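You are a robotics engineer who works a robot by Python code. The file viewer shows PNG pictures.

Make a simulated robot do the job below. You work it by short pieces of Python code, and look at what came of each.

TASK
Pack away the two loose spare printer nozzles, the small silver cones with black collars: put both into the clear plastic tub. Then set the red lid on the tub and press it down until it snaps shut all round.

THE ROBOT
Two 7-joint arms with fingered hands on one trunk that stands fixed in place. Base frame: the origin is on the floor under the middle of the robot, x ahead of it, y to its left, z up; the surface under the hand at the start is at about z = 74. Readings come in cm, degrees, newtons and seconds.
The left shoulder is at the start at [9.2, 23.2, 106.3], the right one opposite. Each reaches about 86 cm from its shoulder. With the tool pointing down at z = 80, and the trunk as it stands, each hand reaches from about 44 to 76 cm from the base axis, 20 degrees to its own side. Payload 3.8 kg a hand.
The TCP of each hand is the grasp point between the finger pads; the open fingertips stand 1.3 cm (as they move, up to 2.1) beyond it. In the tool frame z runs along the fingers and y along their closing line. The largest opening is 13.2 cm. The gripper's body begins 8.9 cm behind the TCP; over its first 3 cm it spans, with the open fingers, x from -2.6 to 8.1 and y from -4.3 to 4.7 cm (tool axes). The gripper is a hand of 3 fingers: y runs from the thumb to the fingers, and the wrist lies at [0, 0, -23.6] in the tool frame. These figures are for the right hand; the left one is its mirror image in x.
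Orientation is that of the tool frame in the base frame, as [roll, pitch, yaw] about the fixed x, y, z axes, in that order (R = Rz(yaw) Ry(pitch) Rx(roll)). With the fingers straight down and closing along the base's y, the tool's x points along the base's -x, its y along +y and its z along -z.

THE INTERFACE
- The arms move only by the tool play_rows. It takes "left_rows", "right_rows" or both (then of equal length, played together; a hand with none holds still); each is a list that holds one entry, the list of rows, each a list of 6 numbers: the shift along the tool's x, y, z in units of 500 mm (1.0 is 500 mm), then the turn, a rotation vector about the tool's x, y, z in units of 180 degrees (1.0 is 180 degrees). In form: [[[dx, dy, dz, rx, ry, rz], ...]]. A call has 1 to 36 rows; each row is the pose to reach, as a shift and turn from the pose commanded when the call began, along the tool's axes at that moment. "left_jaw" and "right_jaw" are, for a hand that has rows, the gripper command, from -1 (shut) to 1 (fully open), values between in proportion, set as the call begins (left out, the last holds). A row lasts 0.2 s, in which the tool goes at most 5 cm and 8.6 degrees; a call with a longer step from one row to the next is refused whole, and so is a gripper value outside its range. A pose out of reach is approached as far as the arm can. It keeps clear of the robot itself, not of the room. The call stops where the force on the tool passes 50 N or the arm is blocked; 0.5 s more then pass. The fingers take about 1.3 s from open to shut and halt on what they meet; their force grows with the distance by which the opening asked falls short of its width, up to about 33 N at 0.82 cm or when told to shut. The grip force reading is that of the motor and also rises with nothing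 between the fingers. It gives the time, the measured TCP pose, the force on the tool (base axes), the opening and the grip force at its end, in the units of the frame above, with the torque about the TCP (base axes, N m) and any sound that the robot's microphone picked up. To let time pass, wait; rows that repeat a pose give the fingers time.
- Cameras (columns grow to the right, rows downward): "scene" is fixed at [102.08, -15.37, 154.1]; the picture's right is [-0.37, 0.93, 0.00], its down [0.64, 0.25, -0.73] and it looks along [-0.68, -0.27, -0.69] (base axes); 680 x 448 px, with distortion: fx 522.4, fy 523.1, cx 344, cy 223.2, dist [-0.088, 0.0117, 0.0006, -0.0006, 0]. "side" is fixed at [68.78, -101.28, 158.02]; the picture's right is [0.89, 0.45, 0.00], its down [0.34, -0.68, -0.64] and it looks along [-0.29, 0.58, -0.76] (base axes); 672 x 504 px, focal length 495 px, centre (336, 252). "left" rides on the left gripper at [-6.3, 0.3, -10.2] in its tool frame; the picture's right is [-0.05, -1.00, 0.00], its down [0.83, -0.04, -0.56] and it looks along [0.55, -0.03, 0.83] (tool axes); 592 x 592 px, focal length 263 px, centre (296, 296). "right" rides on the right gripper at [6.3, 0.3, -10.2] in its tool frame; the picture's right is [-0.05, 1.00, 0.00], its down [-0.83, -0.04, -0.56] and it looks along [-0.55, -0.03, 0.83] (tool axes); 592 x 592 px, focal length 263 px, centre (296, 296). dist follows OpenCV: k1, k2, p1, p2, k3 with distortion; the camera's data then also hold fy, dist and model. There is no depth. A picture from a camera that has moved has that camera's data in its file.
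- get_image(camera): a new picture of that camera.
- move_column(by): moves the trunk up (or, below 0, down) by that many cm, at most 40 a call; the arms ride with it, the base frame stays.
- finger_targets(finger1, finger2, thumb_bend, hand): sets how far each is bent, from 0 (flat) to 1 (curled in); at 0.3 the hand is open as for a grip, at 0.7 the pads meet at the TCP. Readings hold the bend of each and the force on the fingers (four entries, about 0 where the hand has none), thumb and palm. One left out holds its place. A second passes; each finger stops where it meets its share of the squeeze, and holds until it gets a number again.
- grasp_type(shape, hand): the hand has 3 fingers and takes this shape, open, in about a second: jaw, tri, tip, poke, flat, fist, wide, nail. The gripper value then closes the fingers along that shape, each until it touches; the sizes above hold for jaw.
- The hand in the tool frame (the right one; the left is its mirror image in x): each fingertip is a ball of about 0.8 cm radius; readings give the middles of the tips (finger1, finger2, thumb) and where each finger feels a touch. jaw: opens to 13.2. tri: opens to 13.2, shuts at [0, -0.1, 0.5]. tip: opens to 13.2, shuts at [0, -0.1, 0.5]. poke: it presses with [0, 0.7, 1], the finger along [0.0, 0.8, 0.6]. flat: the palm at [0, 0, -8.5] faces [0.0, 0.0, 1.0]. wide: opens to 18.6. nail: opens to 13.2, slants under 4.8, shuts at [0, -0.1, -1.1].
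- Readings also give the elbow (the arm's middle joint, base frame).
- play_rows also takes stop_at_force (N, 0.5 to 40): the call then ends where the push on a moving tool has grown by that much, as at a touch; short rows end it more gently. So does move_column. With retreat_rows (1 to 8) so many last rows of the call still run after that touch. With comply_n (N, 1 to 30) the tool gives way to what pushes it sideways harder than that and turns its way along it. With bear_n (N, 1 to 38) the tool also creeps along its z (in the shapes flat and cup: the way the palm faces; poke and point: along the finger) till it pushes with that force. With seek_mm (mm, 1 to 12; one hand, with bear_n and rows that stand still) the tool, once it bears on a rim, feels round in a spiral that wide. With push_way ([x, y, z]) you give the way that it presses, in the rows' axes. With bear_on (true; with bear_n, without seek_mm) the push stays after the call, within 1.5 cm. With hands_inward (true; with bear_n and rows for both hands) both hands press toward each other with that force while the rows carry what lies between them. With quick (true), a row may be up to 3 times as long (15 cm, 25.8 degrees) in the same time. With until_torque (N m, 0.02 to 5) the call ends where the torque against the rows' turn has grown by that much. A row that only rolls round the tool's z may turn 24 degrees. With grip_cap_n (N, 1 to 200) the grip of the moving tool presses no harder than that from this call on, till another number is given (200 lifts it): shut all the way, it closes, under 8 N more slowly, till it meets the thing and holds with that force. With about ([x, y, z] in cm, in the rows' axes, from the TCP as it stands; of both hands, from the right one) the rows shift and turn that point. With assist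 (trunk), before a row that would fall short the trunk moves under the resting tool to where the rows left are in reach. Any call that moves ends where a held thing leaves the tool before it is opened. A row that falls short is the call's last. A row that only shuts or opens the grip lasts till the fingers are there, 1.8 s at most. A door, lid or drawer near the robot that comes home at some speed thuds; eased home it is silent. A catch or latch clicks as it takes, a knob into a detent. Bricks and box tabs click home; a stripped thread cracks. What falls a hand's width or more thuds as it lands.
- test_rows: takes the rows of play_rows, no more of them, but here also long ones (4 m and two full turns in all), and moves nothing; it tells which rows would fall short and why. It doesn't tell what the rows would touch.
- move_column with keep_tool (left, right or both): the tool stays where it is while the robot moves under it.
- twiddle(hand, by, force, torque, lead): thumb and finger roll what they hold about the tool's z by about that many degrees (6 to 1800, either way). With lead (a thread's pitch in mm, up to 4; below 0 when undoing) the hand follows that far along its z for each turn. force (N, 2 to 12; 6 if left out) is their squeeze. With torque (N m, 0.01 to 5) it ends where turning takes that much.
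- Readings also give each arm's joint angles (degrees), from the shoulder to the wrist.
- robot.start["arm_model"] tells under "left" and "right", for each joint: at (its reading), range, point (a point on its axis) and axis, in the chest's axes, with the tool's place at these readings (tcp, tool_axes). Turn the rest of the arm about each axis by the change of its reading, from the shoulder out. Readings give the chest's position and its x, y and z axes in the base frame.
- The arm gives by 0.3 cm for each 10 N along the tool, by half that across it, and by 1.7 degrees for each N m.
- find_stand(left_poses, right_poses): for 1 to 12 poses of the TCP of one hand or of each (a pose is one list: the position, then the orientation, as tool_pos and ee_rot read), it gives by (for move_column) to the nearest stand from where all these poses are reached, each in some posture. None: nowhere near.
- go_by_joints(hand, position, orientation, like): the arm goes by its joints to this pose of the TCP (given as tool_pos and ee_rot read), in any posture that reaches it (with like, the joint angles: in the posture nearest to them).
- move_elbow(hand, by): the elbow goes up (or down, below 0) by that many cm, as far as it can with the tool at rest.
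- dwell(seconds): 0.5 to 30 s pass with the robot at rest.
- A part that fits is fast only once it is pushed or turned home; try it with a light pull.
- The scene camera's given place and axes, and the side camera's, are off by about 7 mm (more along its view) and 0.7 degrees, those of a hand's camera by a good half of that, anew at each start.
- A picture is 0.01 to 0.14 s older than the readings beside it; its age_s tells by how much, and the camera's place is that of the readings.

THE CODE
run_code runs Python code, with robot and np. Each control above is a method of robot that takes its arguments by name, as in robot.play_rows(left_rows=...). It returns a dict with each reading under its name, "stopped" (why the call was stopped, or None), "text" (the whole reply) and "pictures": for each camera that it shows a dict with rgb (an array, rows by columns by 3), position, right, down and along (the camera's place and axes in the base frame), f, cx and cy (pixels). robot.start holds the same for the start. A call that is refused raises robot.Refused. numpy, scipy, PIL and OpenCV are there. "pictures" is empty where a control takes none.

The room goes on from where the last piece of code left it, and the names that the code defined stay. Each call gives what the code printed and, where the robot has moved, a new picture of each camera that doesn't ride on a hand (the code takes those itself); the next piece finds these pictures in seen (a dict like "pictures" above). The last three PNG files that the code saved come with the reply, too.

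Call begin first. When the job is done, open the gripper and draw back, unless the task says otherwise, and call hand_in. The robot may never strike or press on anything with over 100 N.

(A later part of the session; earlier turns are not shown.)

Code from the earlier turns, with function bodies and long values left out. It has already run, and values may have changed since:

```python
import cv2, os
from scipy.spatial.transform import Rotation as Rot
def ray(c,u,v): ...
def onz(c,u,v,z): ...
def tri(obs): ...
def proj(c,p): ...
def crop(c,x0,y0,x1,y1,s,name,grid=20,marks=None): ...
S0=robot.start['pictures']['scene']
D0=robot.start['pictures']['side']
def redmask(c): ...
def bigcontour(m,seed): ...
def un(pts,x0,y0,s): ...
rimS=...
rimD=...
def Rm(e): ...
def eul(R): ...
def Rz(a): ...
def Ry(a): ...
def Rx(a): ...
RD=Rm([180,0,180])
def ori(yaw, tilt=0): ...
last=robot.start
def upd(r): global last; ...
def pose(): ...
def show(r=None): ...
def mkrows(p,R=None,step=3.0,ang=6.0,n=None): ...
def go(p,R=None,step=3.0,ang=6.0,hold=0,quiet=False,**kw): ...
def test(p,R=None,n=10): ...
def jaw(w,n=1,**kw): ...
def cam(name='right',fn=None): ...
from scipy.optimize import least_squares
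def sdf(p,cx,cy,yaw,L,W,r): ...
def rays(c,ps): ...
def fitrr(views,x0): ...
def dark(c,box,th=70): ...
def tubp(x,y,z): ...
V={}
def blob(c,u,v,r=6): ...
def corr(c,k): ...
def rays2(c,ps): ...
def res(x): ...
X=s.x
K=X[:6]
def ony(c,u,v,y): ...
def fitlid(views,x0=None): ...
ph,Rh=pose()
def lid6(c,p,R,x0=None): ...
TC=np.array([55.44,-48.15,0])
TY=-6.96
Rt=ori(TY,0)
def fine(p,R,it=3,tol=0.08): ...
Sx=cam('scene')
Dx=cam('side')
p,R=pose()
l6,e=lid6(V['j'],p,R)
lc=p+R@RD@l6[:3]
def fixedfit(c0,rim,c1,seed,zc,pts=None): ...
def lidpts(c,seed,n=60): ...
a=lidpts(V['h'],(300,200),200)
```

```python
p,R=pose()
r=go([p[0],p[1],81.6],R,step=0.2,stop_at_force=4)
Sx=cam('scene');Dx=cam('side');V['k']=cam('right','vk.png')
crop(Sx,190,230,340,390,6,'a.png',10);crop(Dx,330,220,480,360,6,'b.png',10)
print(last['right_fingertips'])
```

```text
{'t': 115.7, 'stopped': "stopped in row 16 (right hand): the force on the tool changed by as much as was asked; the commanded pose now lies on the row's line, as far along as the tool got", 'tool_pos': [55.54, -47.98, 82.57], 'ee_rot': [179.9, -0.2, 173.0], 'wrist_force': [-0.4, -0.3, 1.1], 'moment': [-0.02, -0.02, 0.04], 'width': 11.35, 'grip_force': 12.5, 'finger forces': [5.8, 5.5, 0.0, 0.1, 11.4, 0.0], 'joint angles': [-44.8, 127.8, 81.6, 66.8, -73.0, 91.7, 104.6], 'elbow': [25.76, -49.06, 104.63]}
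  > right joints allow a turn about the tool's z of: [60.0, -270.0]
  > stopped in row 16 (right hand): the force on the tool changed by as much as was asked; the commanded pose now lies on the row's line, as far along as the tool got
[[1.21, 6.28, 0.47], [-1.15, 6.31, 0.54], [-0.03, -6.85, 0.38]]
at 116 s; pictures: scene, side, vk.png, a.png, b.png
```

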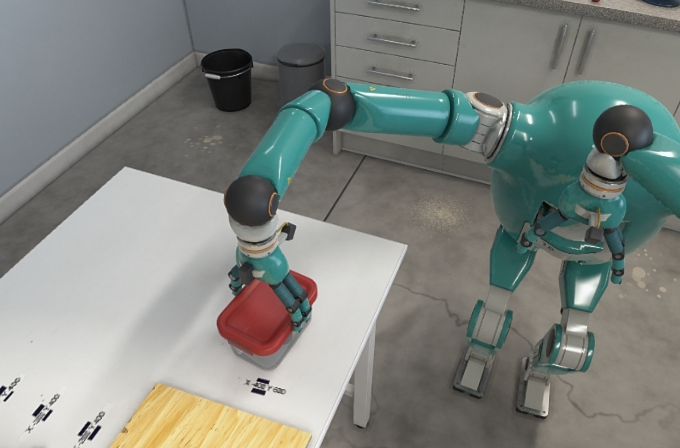

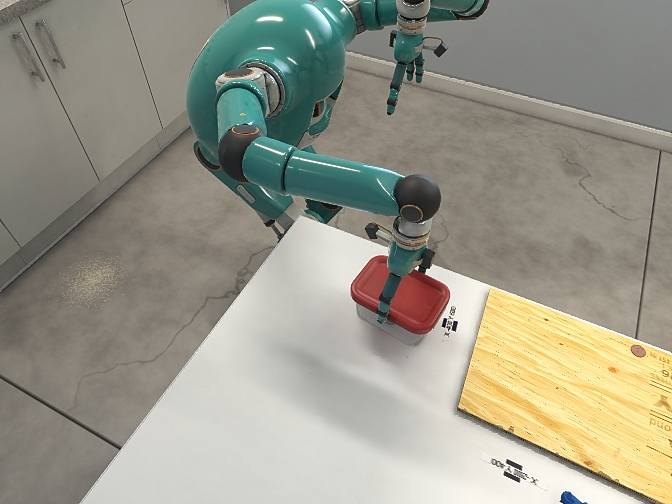

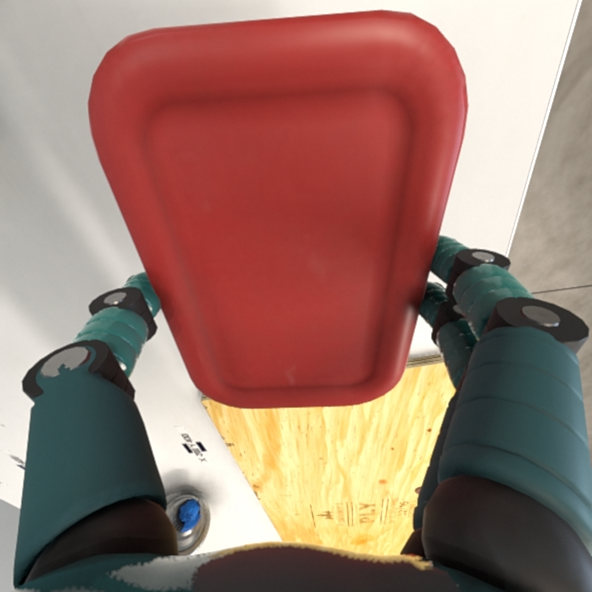

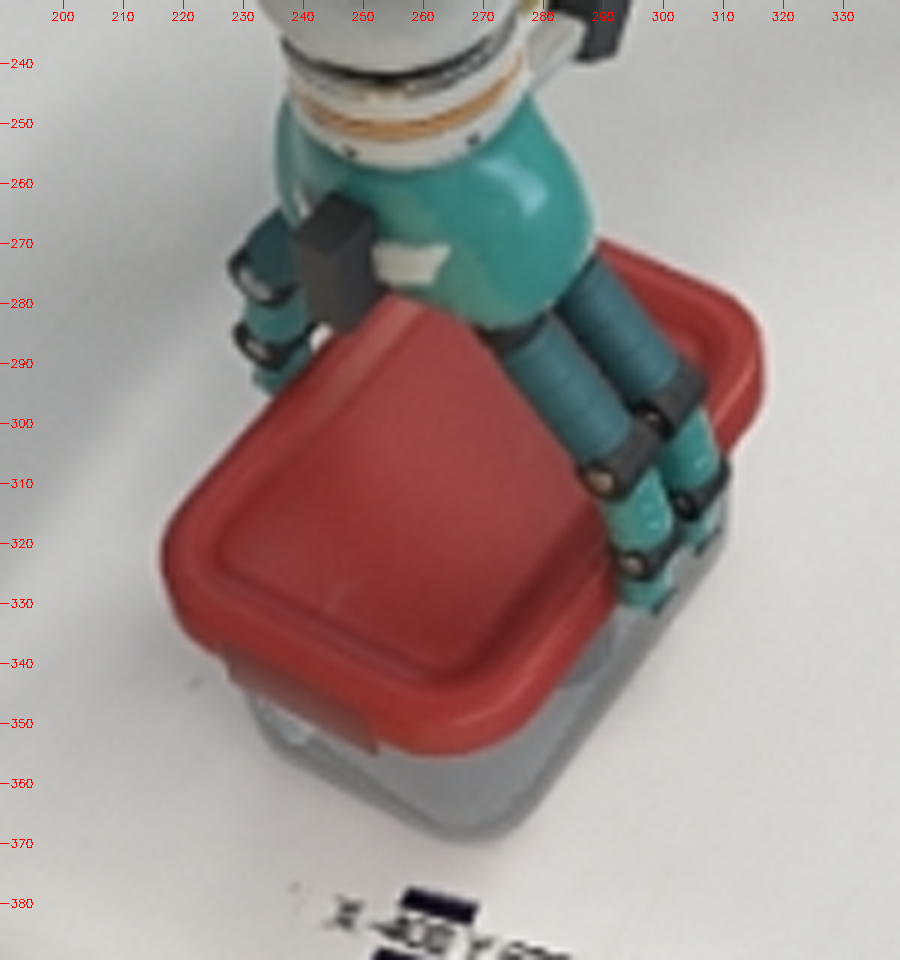

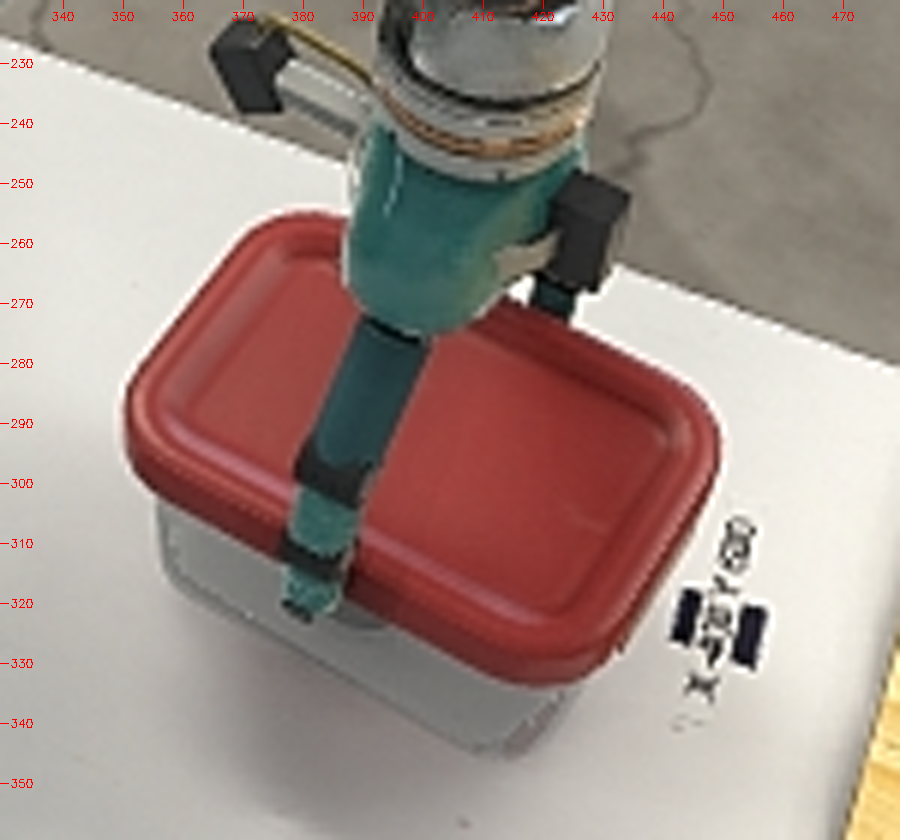

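```python
r=upd(robot.play_rows(right_rows=[[[0.]*6]*2],right_jaw=0.55));show(r)
p,R=pose()
go(p+[0,0,7],R,step=1.2,stop_at_force=4)
upd(robot.dwell(seconds=0.5))
V['l']=cam('right','vl.png');pl,Rl_=pose()
def lidworld(c,seed=(300,200)):
    ps=lidpts(c,seed,120);o,d=rays2(corr(c,K),ps)
    def f(x):
        Q=Rot.from_euler('xyz',x[3:6],degrees=True).as_matrix()
        oo=Q.T@(o-x[:3]);dd=d@Q
        return np.min([sdf(oo+dd*((z-oo[2])/dd[:,2])[:,None],0,0,0,*X[16:19]) for z in (-.31,0,.27)],0)
    s=least_squares(f,[55.4,-48.1,82.5,0,0,-7],loss='soft_l1',f_scale=.03);return s.x,np.median(abs(s.fun))
print(lidworld(V['l']))
SL=cam('scene');DL=cam('side')
r=upd(robot.grasp_type(shape='fist',hand='right'));show(r);print(r['right_fingertips'],r['right_bend'])
cam('right','vm.png');
```

```text
{'t': 121.0, 'stopped': None, 'tool_pos': [55.54, -47.99, 82.53], 'ee_rot': [179.9, -0.2, 173.0], 'wrist_force': [-0.5, -0.1, 0.0], 'moment': [0.0, 0.01, 0.06], 'width': 13.88, 'grip_force': 0.1, 'finger forces': [0.0, 0.1, 0.0, 0.1, 0.1, 0.1], 'joint angles': [-44.8, 127.8, 81.6, 66.8, -73.0, 91.7, 104.6], 'elbow': [25.76, -49.06, 104.63]}
  > right joints allow a turn about the tool's z of: [60.0, -270.0]
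  > heard: snap
{'t': 124.2, 'stopped': None, 'tool_pos': [55.65, -47.83, 89.61], 'ee_rot': [179.9, -0.2, 173.0], 'wrist_force': [0.4, 0.2, 0.0], 'moment': [0.0, 0.04, 0.03], 'width': 13.88, 'grip_force': 0.1, 'finger forces': [0.0, 0.0, 0.1, 0.1, 0.0, 0.0], 'joint angles': [-36.0, 130.3, 81.5, 59.8, -73.6, 101.6, 102.4], 'elbow': [26.34, -47.63, 106.7]}
  > right joints allow a turn about the tool's z of: [70.0, -270.0]
(array([ 55.6 , -48.02,  82.54,   0.59,  -0.19,  -6.82]), np.float64(0.01105052637905457))
{'t': 126.3, 'stopped': None, 'tool_pos': [55.66, -47.82, 89.58], 'ee_rot': [179.9, -0.2, 173.0], 'wrist_force': [-0.2, -0.1, -0.7], 'moment': [0.01, -0.03, 0.0], 'width': 0.0, 'grip_force': 0.0, 'finger forces': [0.0, 0.1, 0.0, 0.0, 0.0, 0.0], 'joint angles': [-36.0, 130.3, 81.5, 59.8, -73.6, 101.6, 102.4], 'elbow': [26.34, -47.63, 106.7]}
[[1.18, -3.53, -7.53], [-1.22, -3.47, -7.43], [0.01, 0.73, -0.25]] [1.0, 1.0, 0.87]
at 126 s; pictures: scene, side, vl.png, vm.png
```

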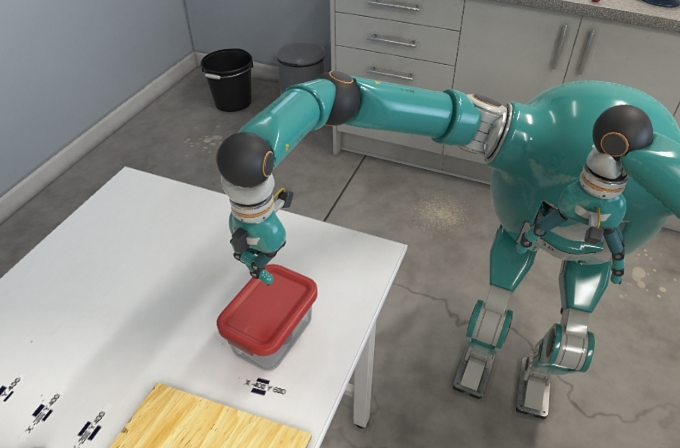

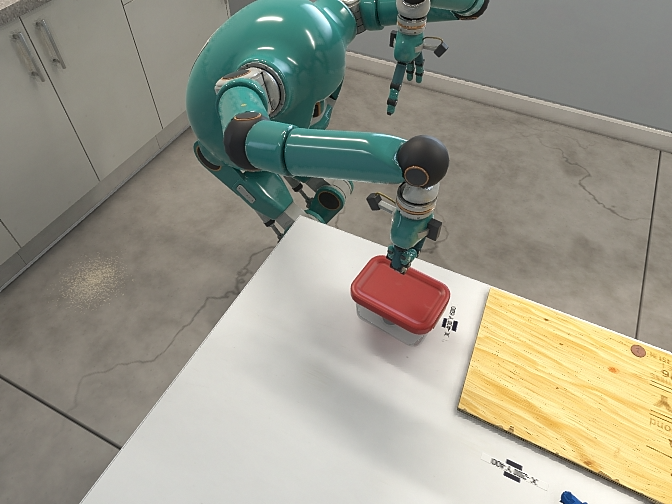

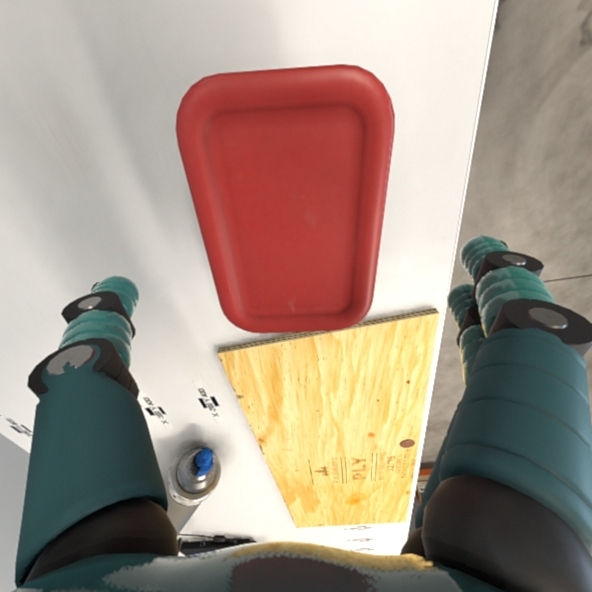

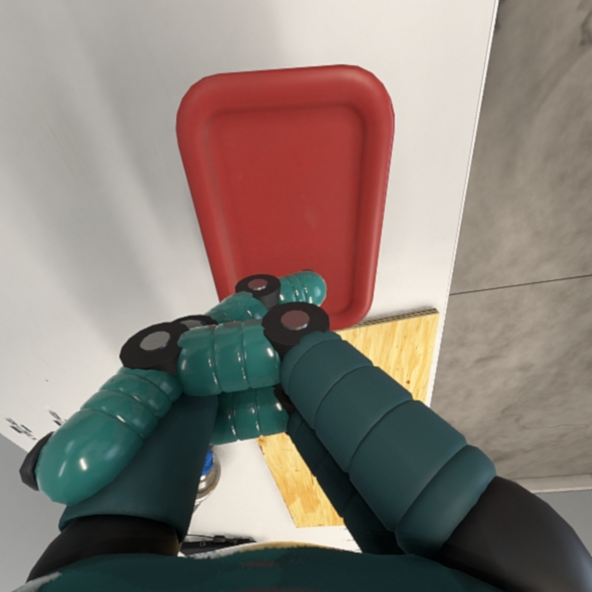

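```python
TC=np.array([55.55,-48.08,0])
go(tubp(0,-0.5,84.5),Rt,step=1.2,stop_at_force=4)
r=go(tubp(0,-0.5,82.0),Rt,step=0.2,stop_at_force=3)
print(r['right_fingertips'])
def bear(n,rows=8):
    r=upd(robot.play_rows(right_rows=[[[0.]*6]*rows],bear_n=n));show(r);print(r['right_fingertips']);return r
bear(15)
bear(28)
cam('right','vn.png');
```

```text
{'t': 128.8, 'stopped': None, 'tool_pos': [55.33, -48.71, 84.67], 'ee_rot': [179.9, -0.2, 173.0], 'wrist_force': [0.2, 0.1, 0.4], 'moment': [0.01, 0.0, 0.0], 'width': 0.0, 'grip_force': 0.2, 'finger forces': [0.1, 0.1, 0.1, 0.0, 0.0, 0.0], 'joint angles': [-40.2, 127.9, 78.2, 64.5, -72.0, 94.0, 102.7], 'elbow': [25.82, -48.92, 105.38]}
  > right joints allow a turn about the tool's z of: [70.0, -270.0]
{'t': 131.6, 'stopped': "stopped in row 11 (right hand): the force on the tool changed by as much as was asked; the commanded pose now lies on the row's line, as far along as the tool got", 'tool_pos': [55.28, -48.57, 82.87], 'ee_rot': [-179.6, 0.1, 173.0], 'wrist_force': [-0.5, -0.7, 1.6], 'moment': [0.04, 0.01, 0.02], 'width': 0.0, 'grip_force': 0.2, 'finger forces': [0.1, 0.1, 0.0, 0.1, 1.9, 0.0], 'joint angles': [-42.4, 127.4, 79.2, 66.4, -72.8, 91.9, 103.7], 'elbow': [25.6, -49.18, 104.52]}
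  > right joints allow a turn about the tool's z of: [70.0, -270.0]
  > stopped in row 11 (right hand): the force on the tool changed by as much as was asked; the commanded pose now lies on the row's line, as far along as the tool got
[[1.21, -3.49, -7.59], [-1.27, -3.36, -7.62], [-0.02, 0.66, -0.6]]
{'t': 133.4, 'stopped': None, 'tool_pos': [55.42, -48.63, 82.74], 'ee_rot': [-179.9, 0.5, 172.8], 'wrist_force': [0.1, -3.7, 16.6], 'moment': [0.13, -0.01, 0.03], 'width': 0.0, 'grip_force': 0.0, 'finger forces': [0.0, 0.0, 0.1, 0.0, 16.3, 0.0], 'joint angles': [-42.6, 127.2, 79.0, 66.4, -72.5, 91.2, 103.6], 'elbow': [25.44, -49.34, 104.67]}
  > right joints allow a turn about the tool's z of: [70.0, -270.0]
[[1.21, -3.49, -7.59], [-1.27, -3.36, -7.62], [0.04, 0.77, -0.58]]
{'t': 135.3, 'stopped': None, 'tool_pos': [55.42, -48.62, 82.72], 'ee_rot': [179.9, 0.7, 172.9], 'wrist_force': [-1.4, -6.7, 29.8], 'moment': [0.19, 0.01, -0.01], 'width': 0.0, 'grip_force': 0.0, 'finger forces': [0.0, 0.0, 0.0, 0.0, 28.6, 0.1], 'joint angles': [-42.6, 127.0, 78.8, 66.5, -72.4, 90.8, 103.6], 'elbow': [25.33, -49.07, 104.36]}
  > right joints allow a turn about the tool's z of: [70.0, -270.0]
[[1.18, -3.38, -7.73], [-1.27, -3.36, -7.62], [0.06, 0.64, -0.68]]
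at 135 s; pictures: scene, side, vn.png
```

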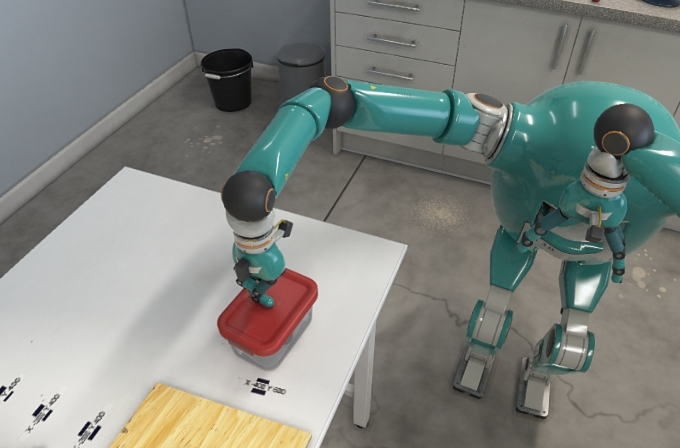

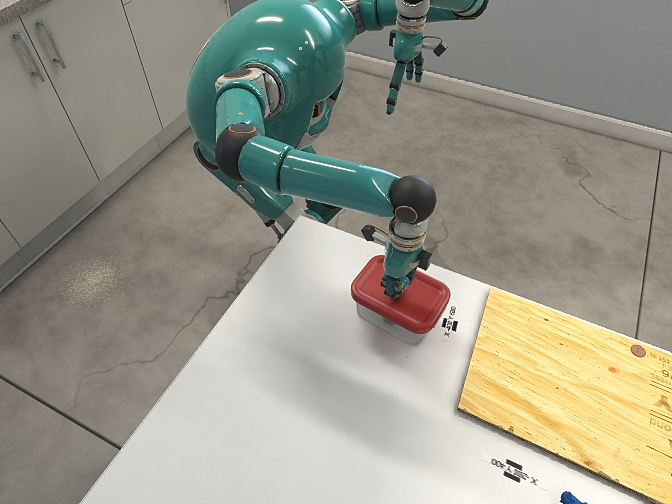

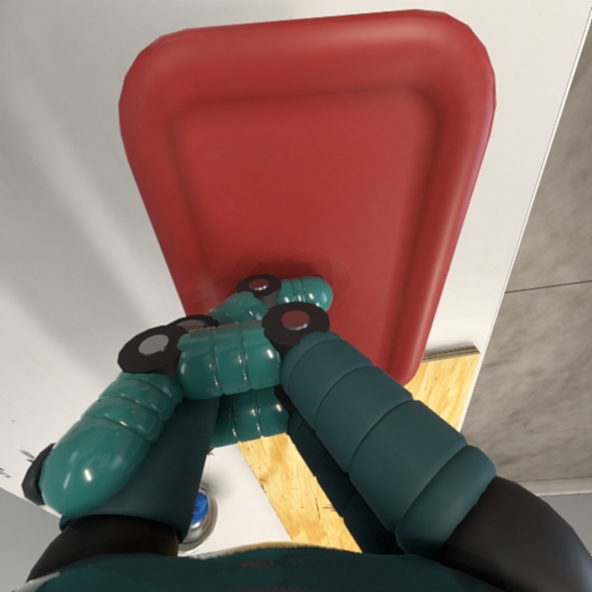

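```python
bear(37,rows=10)
print(lidworld(cam('right'),(300,150)))
def press(x,y,n=30):
    p,R=pose()
    go([p[0],p[1],84.8],Rt,step=0.8,quiet=True)
    go(tubp(x,y-0.3,84.3),Rt,step=2,quiet=True,stop_at_force=4)
    r=go(tubp(x,y-0.3,82.0),Rt,step=0.2,stop_at_force=3,quiet=True)
    z0=r['right_tool_pos'][2];h=[l for l in r['text'].split('\n') if 'heard' in l]
    r=upd(robot.play_rows(right_rows=[[[0.]*6]*12],bear_n=n))
    print((x,y),'touch',z0,'->',r['right_tool_pos'],r['right_wrist_force'],r['stopped'],h,[l for l in r['text'].split('\n') if 'heard' in l])
press(5.0,2.2)
press(-5.0,-2.0)
```

```text
{'t': 137.6, 'stopped': None, 'tool_pos': [55.36, -48.72, 82.58], 'ee_rot': [179.6, 1.0, 172.8], 'wrist_force': [-2.0, -8.7, 36.5], 'moment': [0.23, -0.03, 0.02], 'width': 0.0, 'grip_force': 0.0, 'finger forces': [0.0, 0.0, 0.0, 0.0, 37.2, 0.0], 'joint angles': [-42.7, 126.9, 78.6, 66.6, -72.2, 90.3, 103.5], 'elbow': [25.35, -49.23, 104.72]}
  > right joints allow a turn about the tool's z of: [70.0, -270.0]
[[1.18, -3.38, -7.73], [-1.27, -3.36, -7.62], [0.0, 0.66, -0.82]]
(array([ 55.61, -48.35,  82.59,   7.6 ,   1.18,  -7.52]), np.float64(0.030092517235408955))
(5.0, 2.2) touch 82.82 -> [60.82, -46.84, 82.75] [-1.1, -6.0, 33.7] None [] []
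(-5.0, -2.0) touch 82.92 -> [50.44, -49.77, 82.68] [-1.1, -2.4, 31.2] None [] []
at 157 s; pictures: scene, side
```

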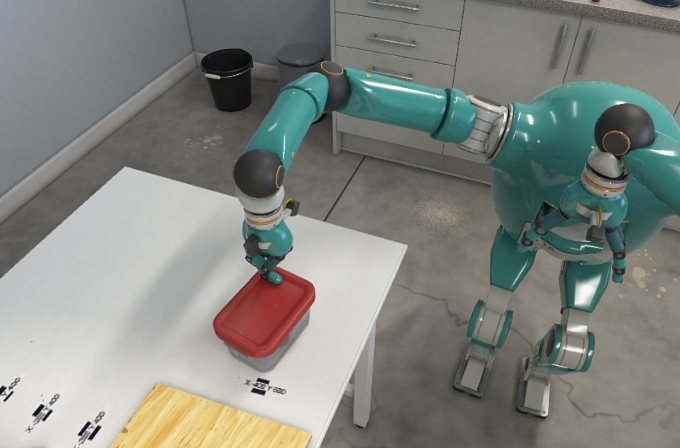

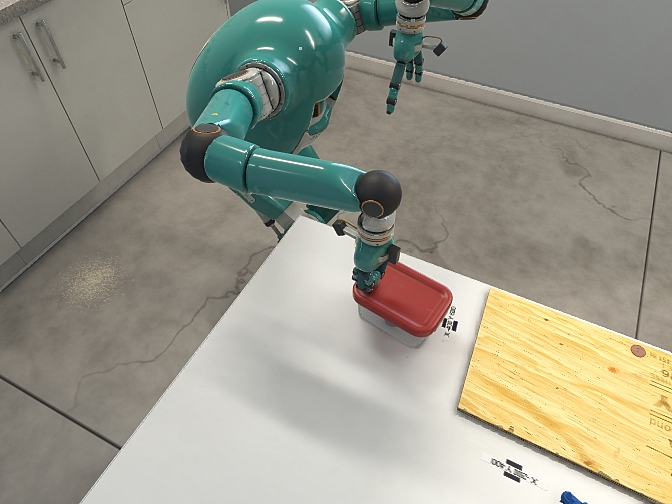

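```python
p,R=pose()
go([p[0],p[1],85],Rt,step=0.8,quiet=True)
go(tubp(0,0,89.5),Rt,quiet=True)
r=upd(robot.grasp_type(shape='wide',hand='right'))
r=upd(robot.play_rows(right_rows=[[[0.]*6]*2],right_jaw=0.55));show(r)
V['o']=cam('right','vo.png');print(lidworld(V['o']))
Sx=cam('scene');Dx=cam('side')
crop(Sx,190,230,340,390,6,'a.png',10);crop(Dx,330,220,480,360,6,'b.png',10)
```

```text
{'t': 165.4, 'stopped': None, 'tool_pos': [55.48, -48.24, 89.27], 'ee_rot': [-179.7, -0.1, 172.7], 'wrist_force': [-0.6, 0.9, -0.4], 'moment': [-0.01, 0.02, -0.02], 'width': 5.8, 'grip_force': 0.1, 'finger forces': [0.0, 0.0, 0.1, 0.0, 0.1, 0.1], 'joint angles': [-28.9, 130.8, 70.1, 59.7, -69.4, 99.0, 101.4], 'elbow': [26.04, -47.63, 106.98]}
  > right joints allow a turn about the tool's z of: [70.0, -270.0]
(array([ 55.87, -49.31,  82.58,   4.19,   2.2 ,  -4.84]), np.float64(0.02503301427604665))
at 166 s; pictures: scene, side, vo.png, a.png, b.png
```

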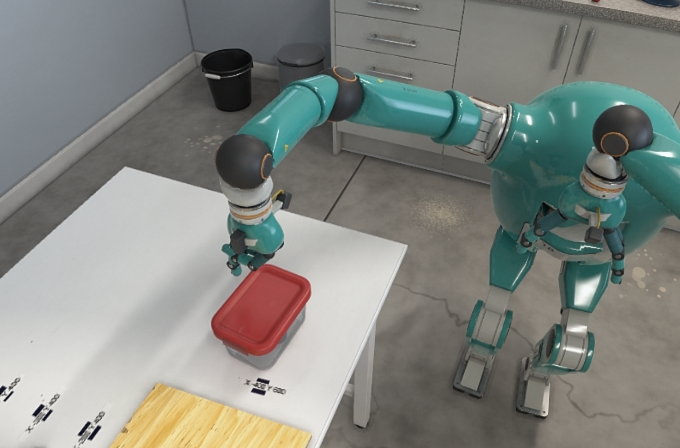

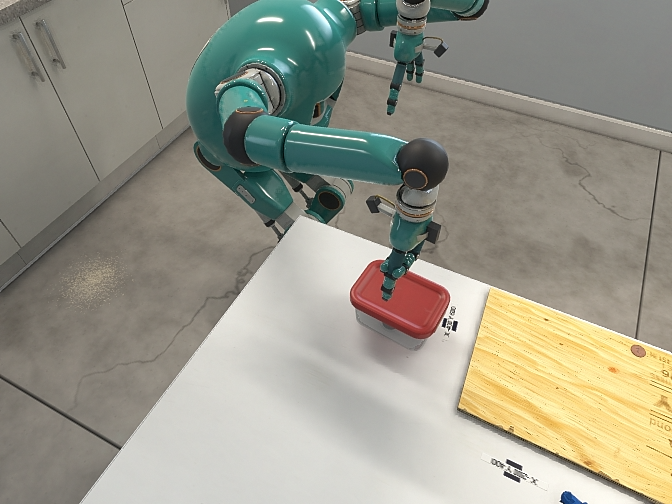

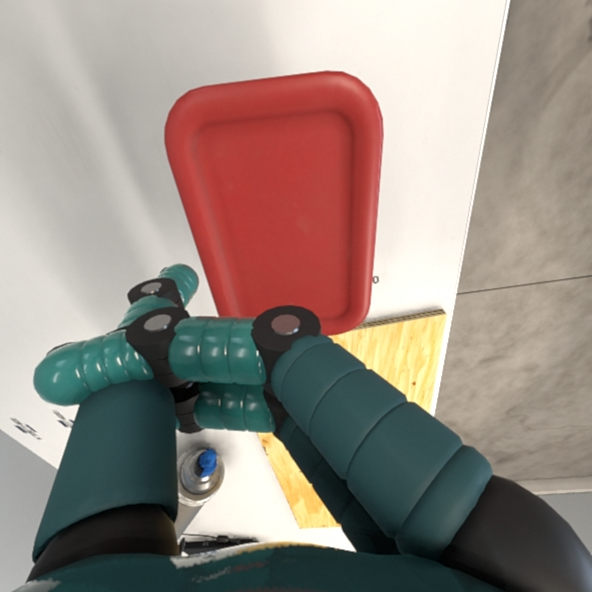

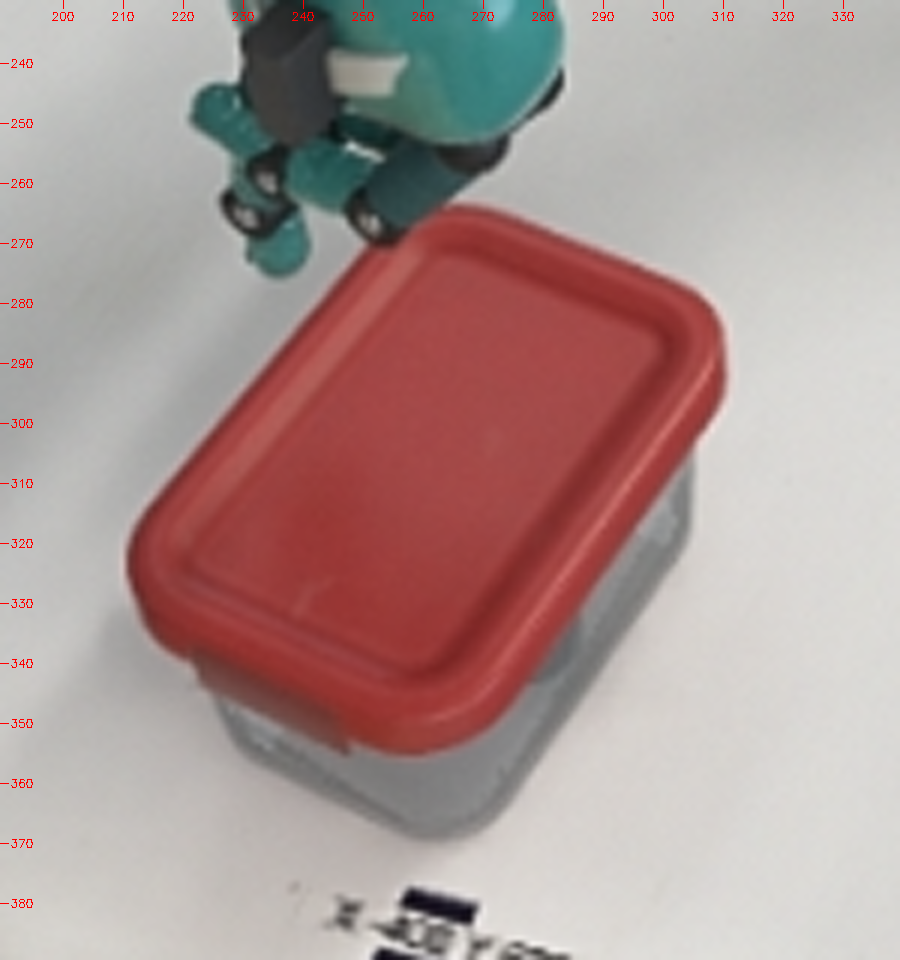

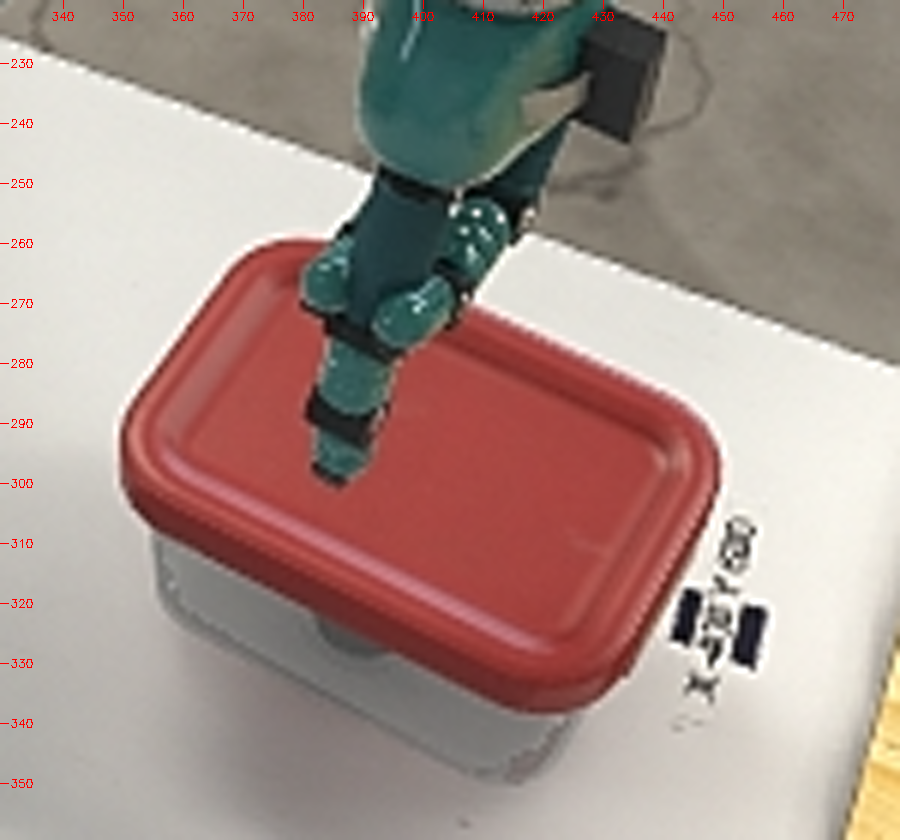

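```python
print(last['right_fingertips'],last['right_bend'],last['right_shape'])
r=upd(robot.dwell(seconds=2));show(r);print(r['right_fingertips'],r['right_bend'],r['right_shape'])
cam('right','vp.png');
```

```text
[[1.18, -5.42, -5.47], [-1.14, -5.44, -5.58], [0.05, -5.61, 1.08]] [1.0, 1.0, 0.3] wide
{'t': 170.1, 'stopped': None, 'tool_pos': [55.48, -48.24, 89.27], 'ee_rot': [-179.7, -0.1, 172.8], 'wrist_force': [0.1, -0.3, 0.9], 'moment': [-0.04, -0.01, 0.0], 'width': 5.8, 'grip_force': 0.0, 'finger forces': [0.0, 0.0, 0.1, 0.1, 0.1, 0.1], 'joint angles': [-28.9, 130.8, 70.1, 59.7, -69.4, 99.0, 101.4], 'elbow': [26.04, -47.63, 106.98]}
[[1.18, -5.42, -5.47], [-1.14, -5.44, -5.58], [0.05, -5.61, 1.08]] [1.0, 1.0, 0.3] wide
at 170 s; pictures: scene, side, vp.png
```

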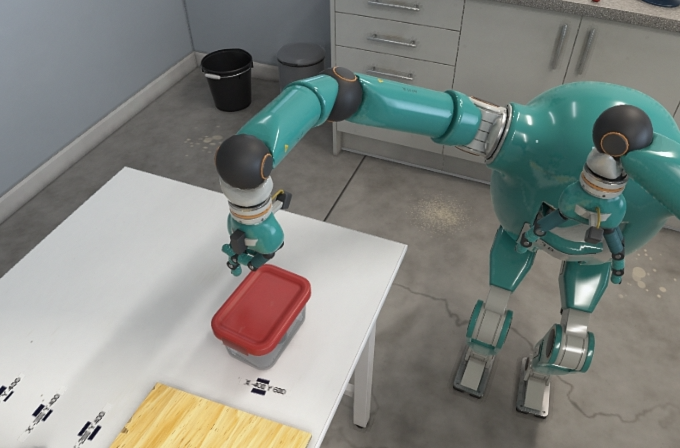

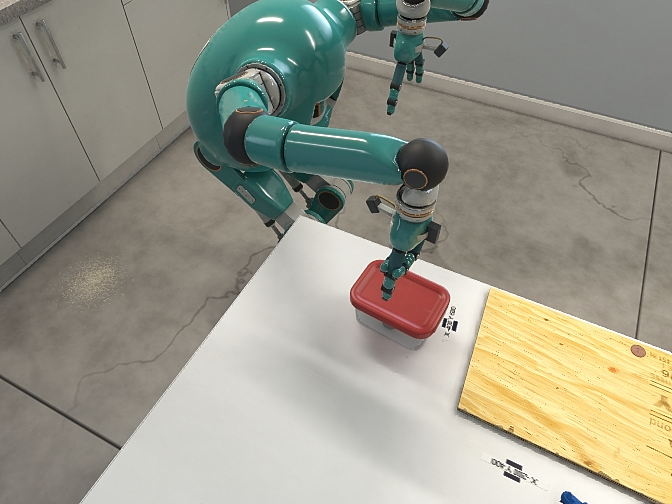

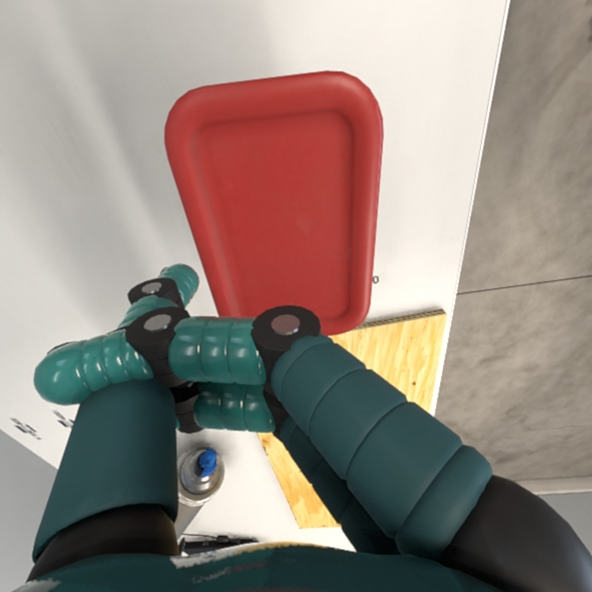

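```python
r=upd(robot.finger_targets(hand='right',thumb_bend=0.0));show(r);print(r['right_fingertips'],r['right_bend'])
r=upd(robot.finger_targets(hand='right',finger1=0.3,finger2=0.3));show(r);print(r['right_fingertips'],r['right_bend'])
cam('right','vp.png');
```

```text
{'t': 173.2, 'stopped': None, 'tool_pos': [55.48, -48.24, 89.27], 'ee_rot': [-179.7, -0.1, 172.7], 'wrist_force': [0.2, 0.1, 0.7], 'moment': [0.01, 0.0, 0.0], 'width': 5.05, 'grip_force': 0.1, 'finger forces': [0.0, 0.0, 0.0, 0.0, 0.1, 0.0], 'joint angles': [-28.9, 130.8, 70.1, 59.7, -69.4, 99.0, 101.4], 'elbow': [26.04, -47.63, 106.98]}
[[1.21, -5.37, -5.27], [-1.16, -5.42, -5.35], [-0.04, -5.5, 1.04]] [1.0, 1.0, 0.29]
{'t': 174.5, 'stopped': None, 'tool_pos': [55.48, -48.24, 89.27], 'ee_rot': [-179.7, -0.1, 172.7], 'wrist_force': [0.2, -0.3, -0.2], 'moment': [0.03, 0.0, 0.03], 'width': 5.69, 'grip_force': 0.1, 'finger forces': [0.0, 0.0, 0.1, 0.0, 0.0, 0.1], 'joint angles': [-28.9, 130.8, 70.1, 59.7, -69.4, 99.0, 101.4], 'elbow': [26.04, -47.63, 106.98]}
[[1.26, -5.39, -6.21], [-1.16, -5.37, -6.23], [0.0, -6.31, 0.77]] [1.0, 1.0, 0.31]
at 174 s; pictures: scene, side, vp.png
```

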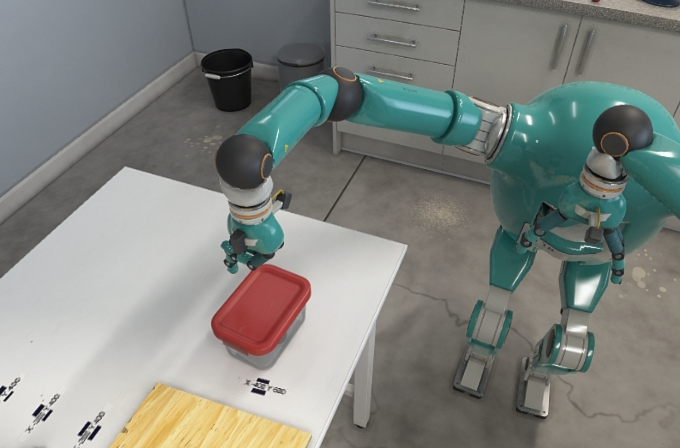

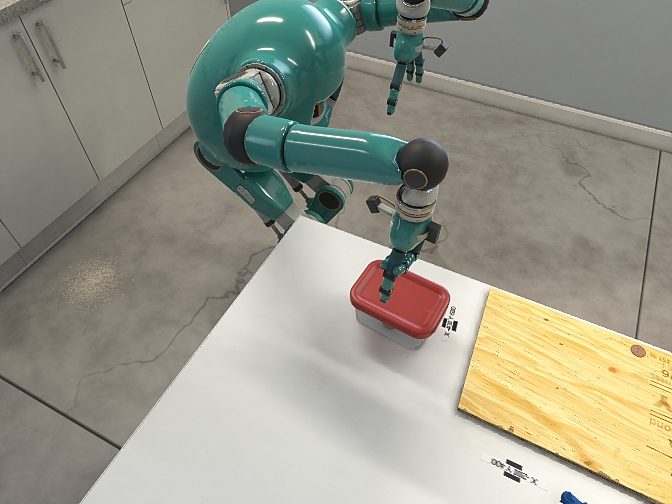

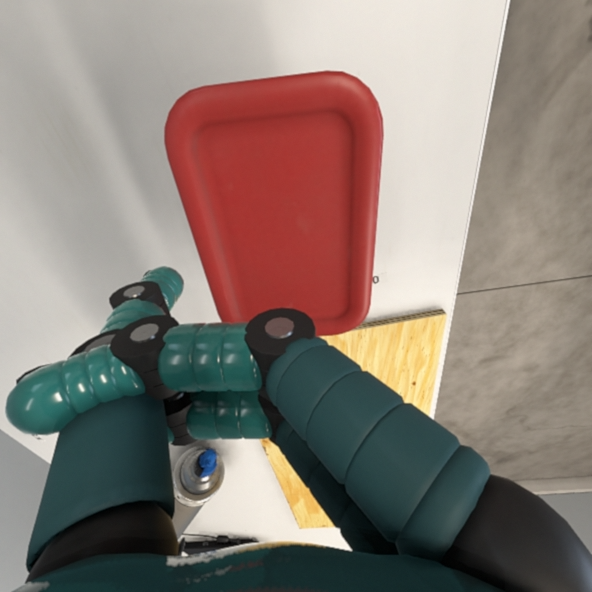

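```python
def fs(r): upd(r);print(r['stopped'],r['right_fingertips'],r['right_bend'],r['right_width'],r['right_grip_force'],[l for l in r['text'].split('\n') if not l.startswith(('left_','right_','t:','chest','trunk','right joints'))])
go([52,-50,93],Rt,quiet=True,grip_cap_n=200)
fs(robot.grasp_type(shape='fist',hand='right'))
fs(robot.finger_targets(hand='right',thumb_bend=0.0))
fs(robot.dwell(seconds=1))
cam('right','vp.png');
```

```text
None [[1.26, -3.68, -7.69], [-1.19, -3.72, -7.73], [0.0, 2.32, -1.26]] [1.0, 1.0, 1.0] 0.02 0.0 []
None [[1.19, -3.57, -8.33], [-1.18, -3.47, -8.4], [0.03, -2.82, 1.47]] [1.0, 1.0, 0.21] 8.25 0.1 []
None [[1.25, -3.61, -8.9], [-1.27, -3.73, -8.94], [-0.02, -7.48, 0.42]] [1.0, 1.0, 0.18] 8.63 0.0 []
at 179 s; pictures: scene, side, vp.png
```

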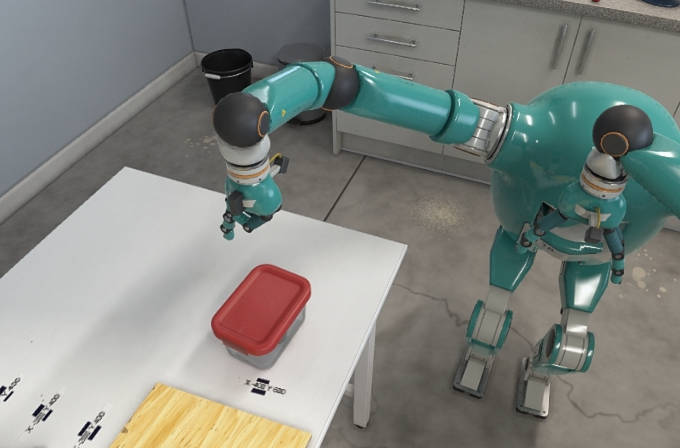

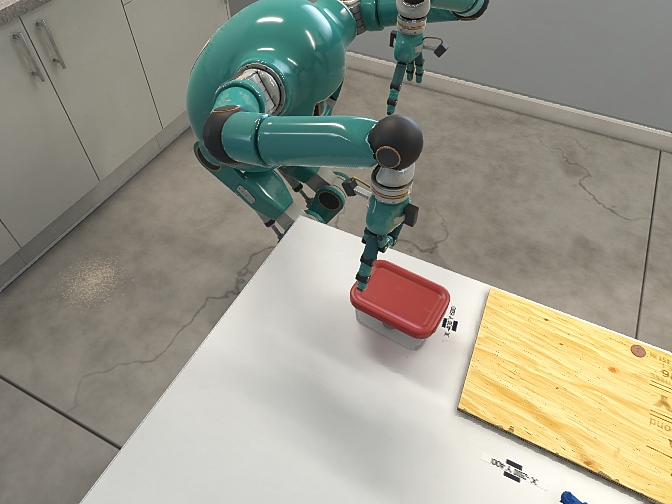

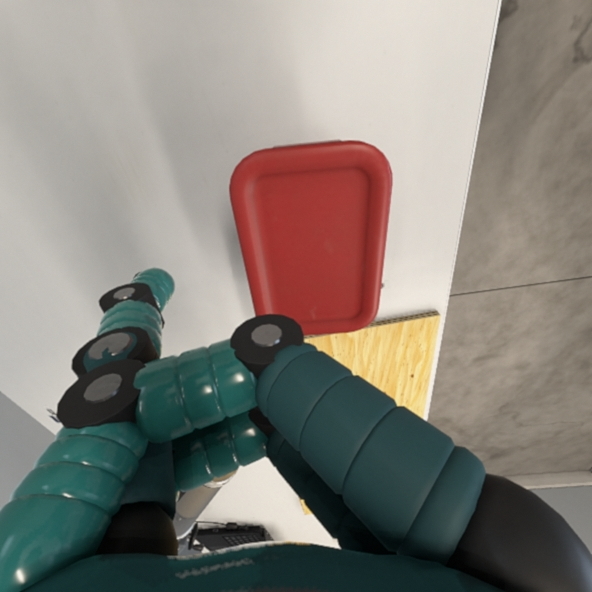

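```python
fs(robot.dwell(seconds=1.5))
fs(robot.finger_targets(hand='right',finger1=0.3))
fs(robot.dwell(seconds=1.5))
cam('right','vp.png');
```

```text
None [[1.24, -3.56, -9.01], [-1.2, -3.59, -8.96], [0.03, -9.3, -0.64]] [1.0, 1.0, 0.05] 8.62 0.2 []
None [[1.17, -4.22, -8.41], [-1.2, -3.59, -8.96], [-0.04, -9.22, -0.55]] [1.0, 1.0, 0.07] 7.8 0.0 []
None [[1.28, -4.23, -8.38], [-1.2, -3.59, -8.96], [-0.04, -9.22, -0.55]] [1.0, 1.0, 0.07] 7.78 0.1 []
at 183 s; pictures: scene, side, vp.png
```

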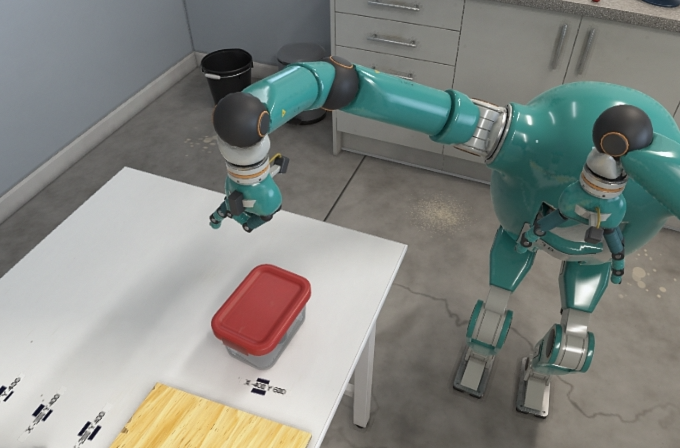

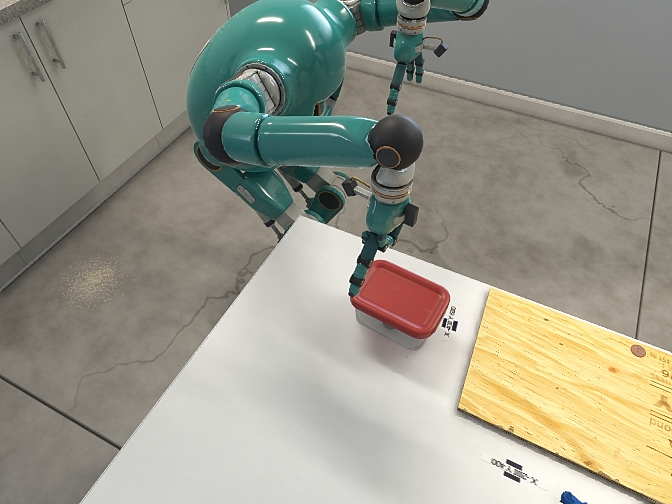

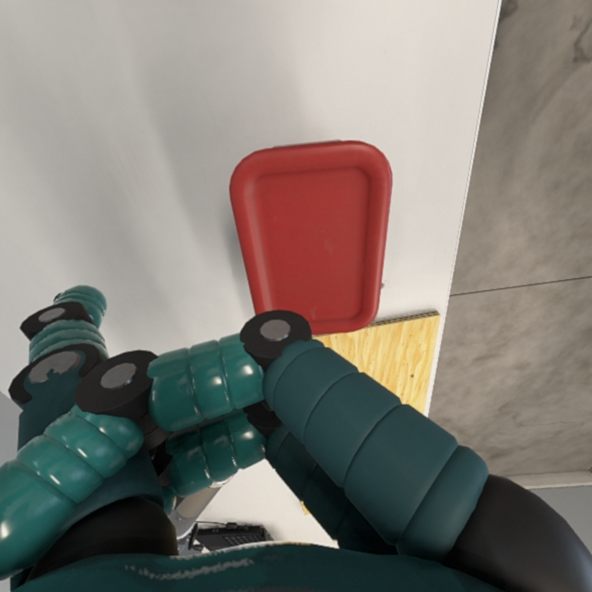

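```python
fs(robot.grasp_type(shape='flat',hand='right'))
fs(robot.dwell(seconds=2))
cam('right','vp.png');
```

```text
None [[1.19, -1.44, 0.41], [-1.24, -3.42, -0.85], [-0.03, 1.33, 0.53]] [0.77, 0.86, 0.17] 12.61 0.1 []
None [[1.16, -0.69, 0.91], [-1.21, -2.37, -0.03], [-0.01, 1.9, 0.4]] [0.73, 0.81, 0.16] 12.61 0.2 []
at 186 s; pictures: scene, side, vp.png
```

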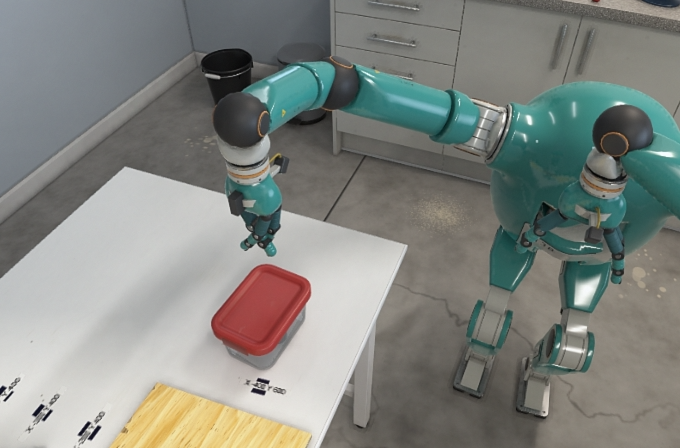

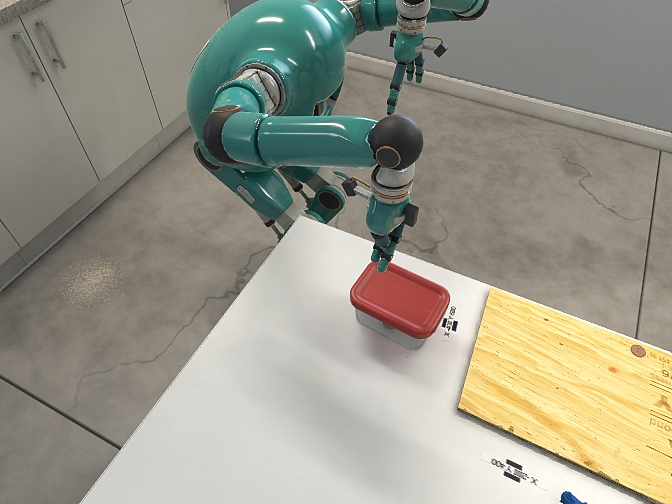

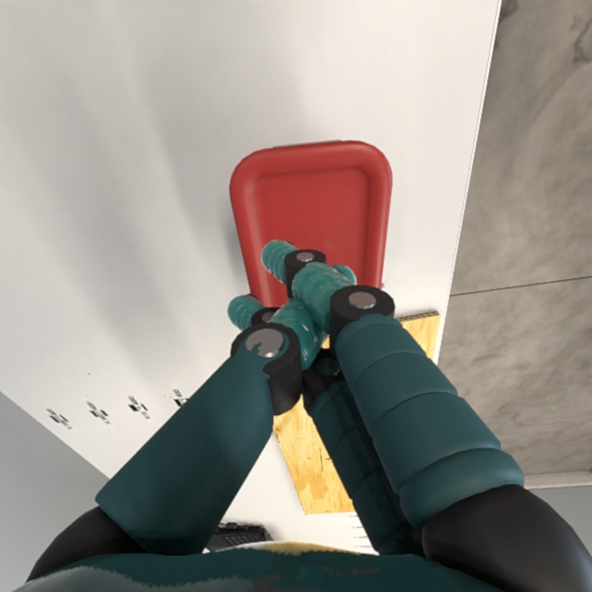

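```python
fs(robot.finger_targets(hand='right',thumb_bend=1.0,finger1=0.2,finger2=0.2))
fs(robot.dwell(seconds=1.5))
cam('right','vp.png');
```

```text
None [[1.22, -0.26, 0.94], [-1.27, -3.41, -0.72], [0.04, 2.59, -0.96]] [0.72, 0.86, 1.0] 2.13 0.1 []
None [[1.27, 0.97, 1.28], [-1.21, -3.53, -0.7], [-0.03, 2.75, -2.0]] [0.65, 0.86, 1.0] 2.46 0.0 []
at 189 s; pictures: scene, side, vp.png
```

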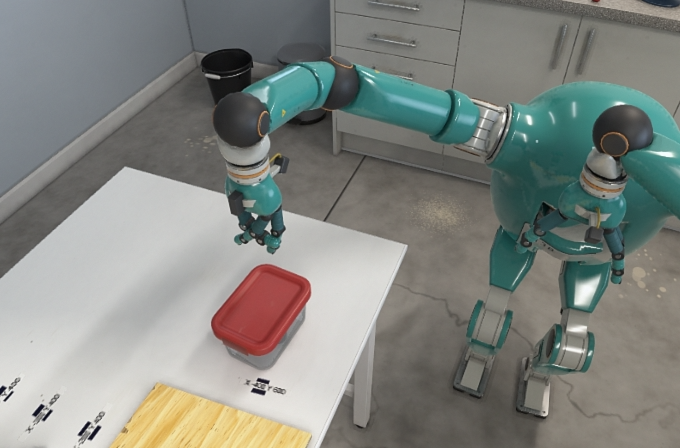

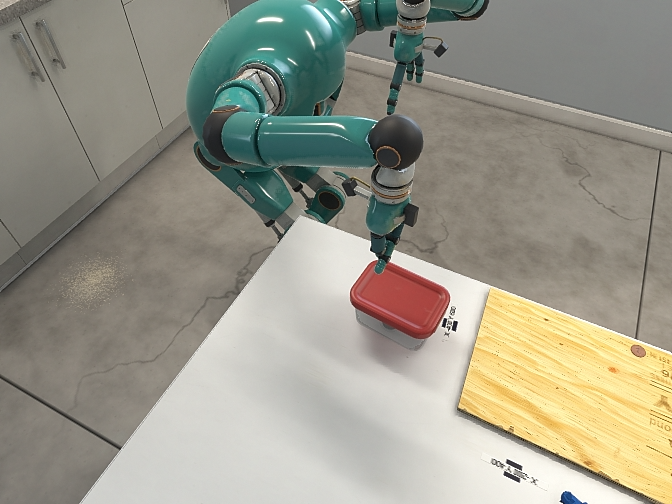

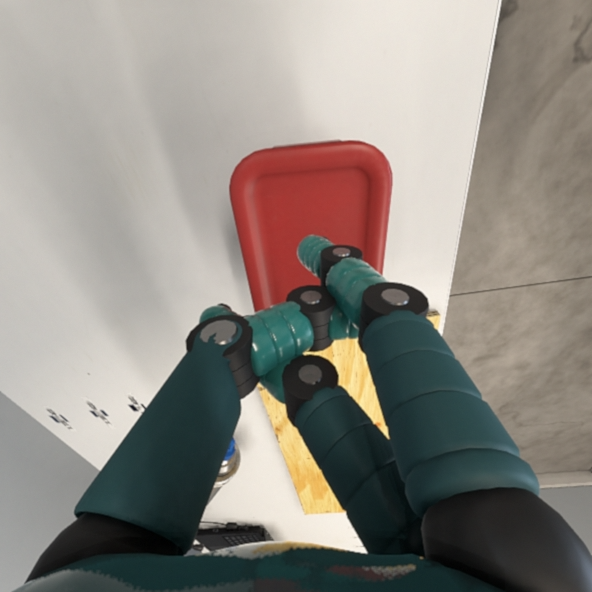

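```python
fs(robot.finger_targets(hand='right',finger1=0.0,finger2=0.0))
fs(robot.dwell(seconds=3))
cam('right','vp.png');
crop(cam('scene'),200,170,320,280,7,'a.png',10)
```

```text
None [[1.21, 1.13, 1.25], [-1.15, -3.64, -0.83], [0.02, 2.97, -2.26]] [0.65, 0.86, 1.0] 2.59 0.1 []
None [[1.14, 1.78, 1.63], [-1.21, -3.47, -0.58], [0.01, 2.78, -2.35]] [0.59, 0.85, 1.0] 2.72 0.1 []
at 193 s; pictures: scene, side, vp.png, a.png
```

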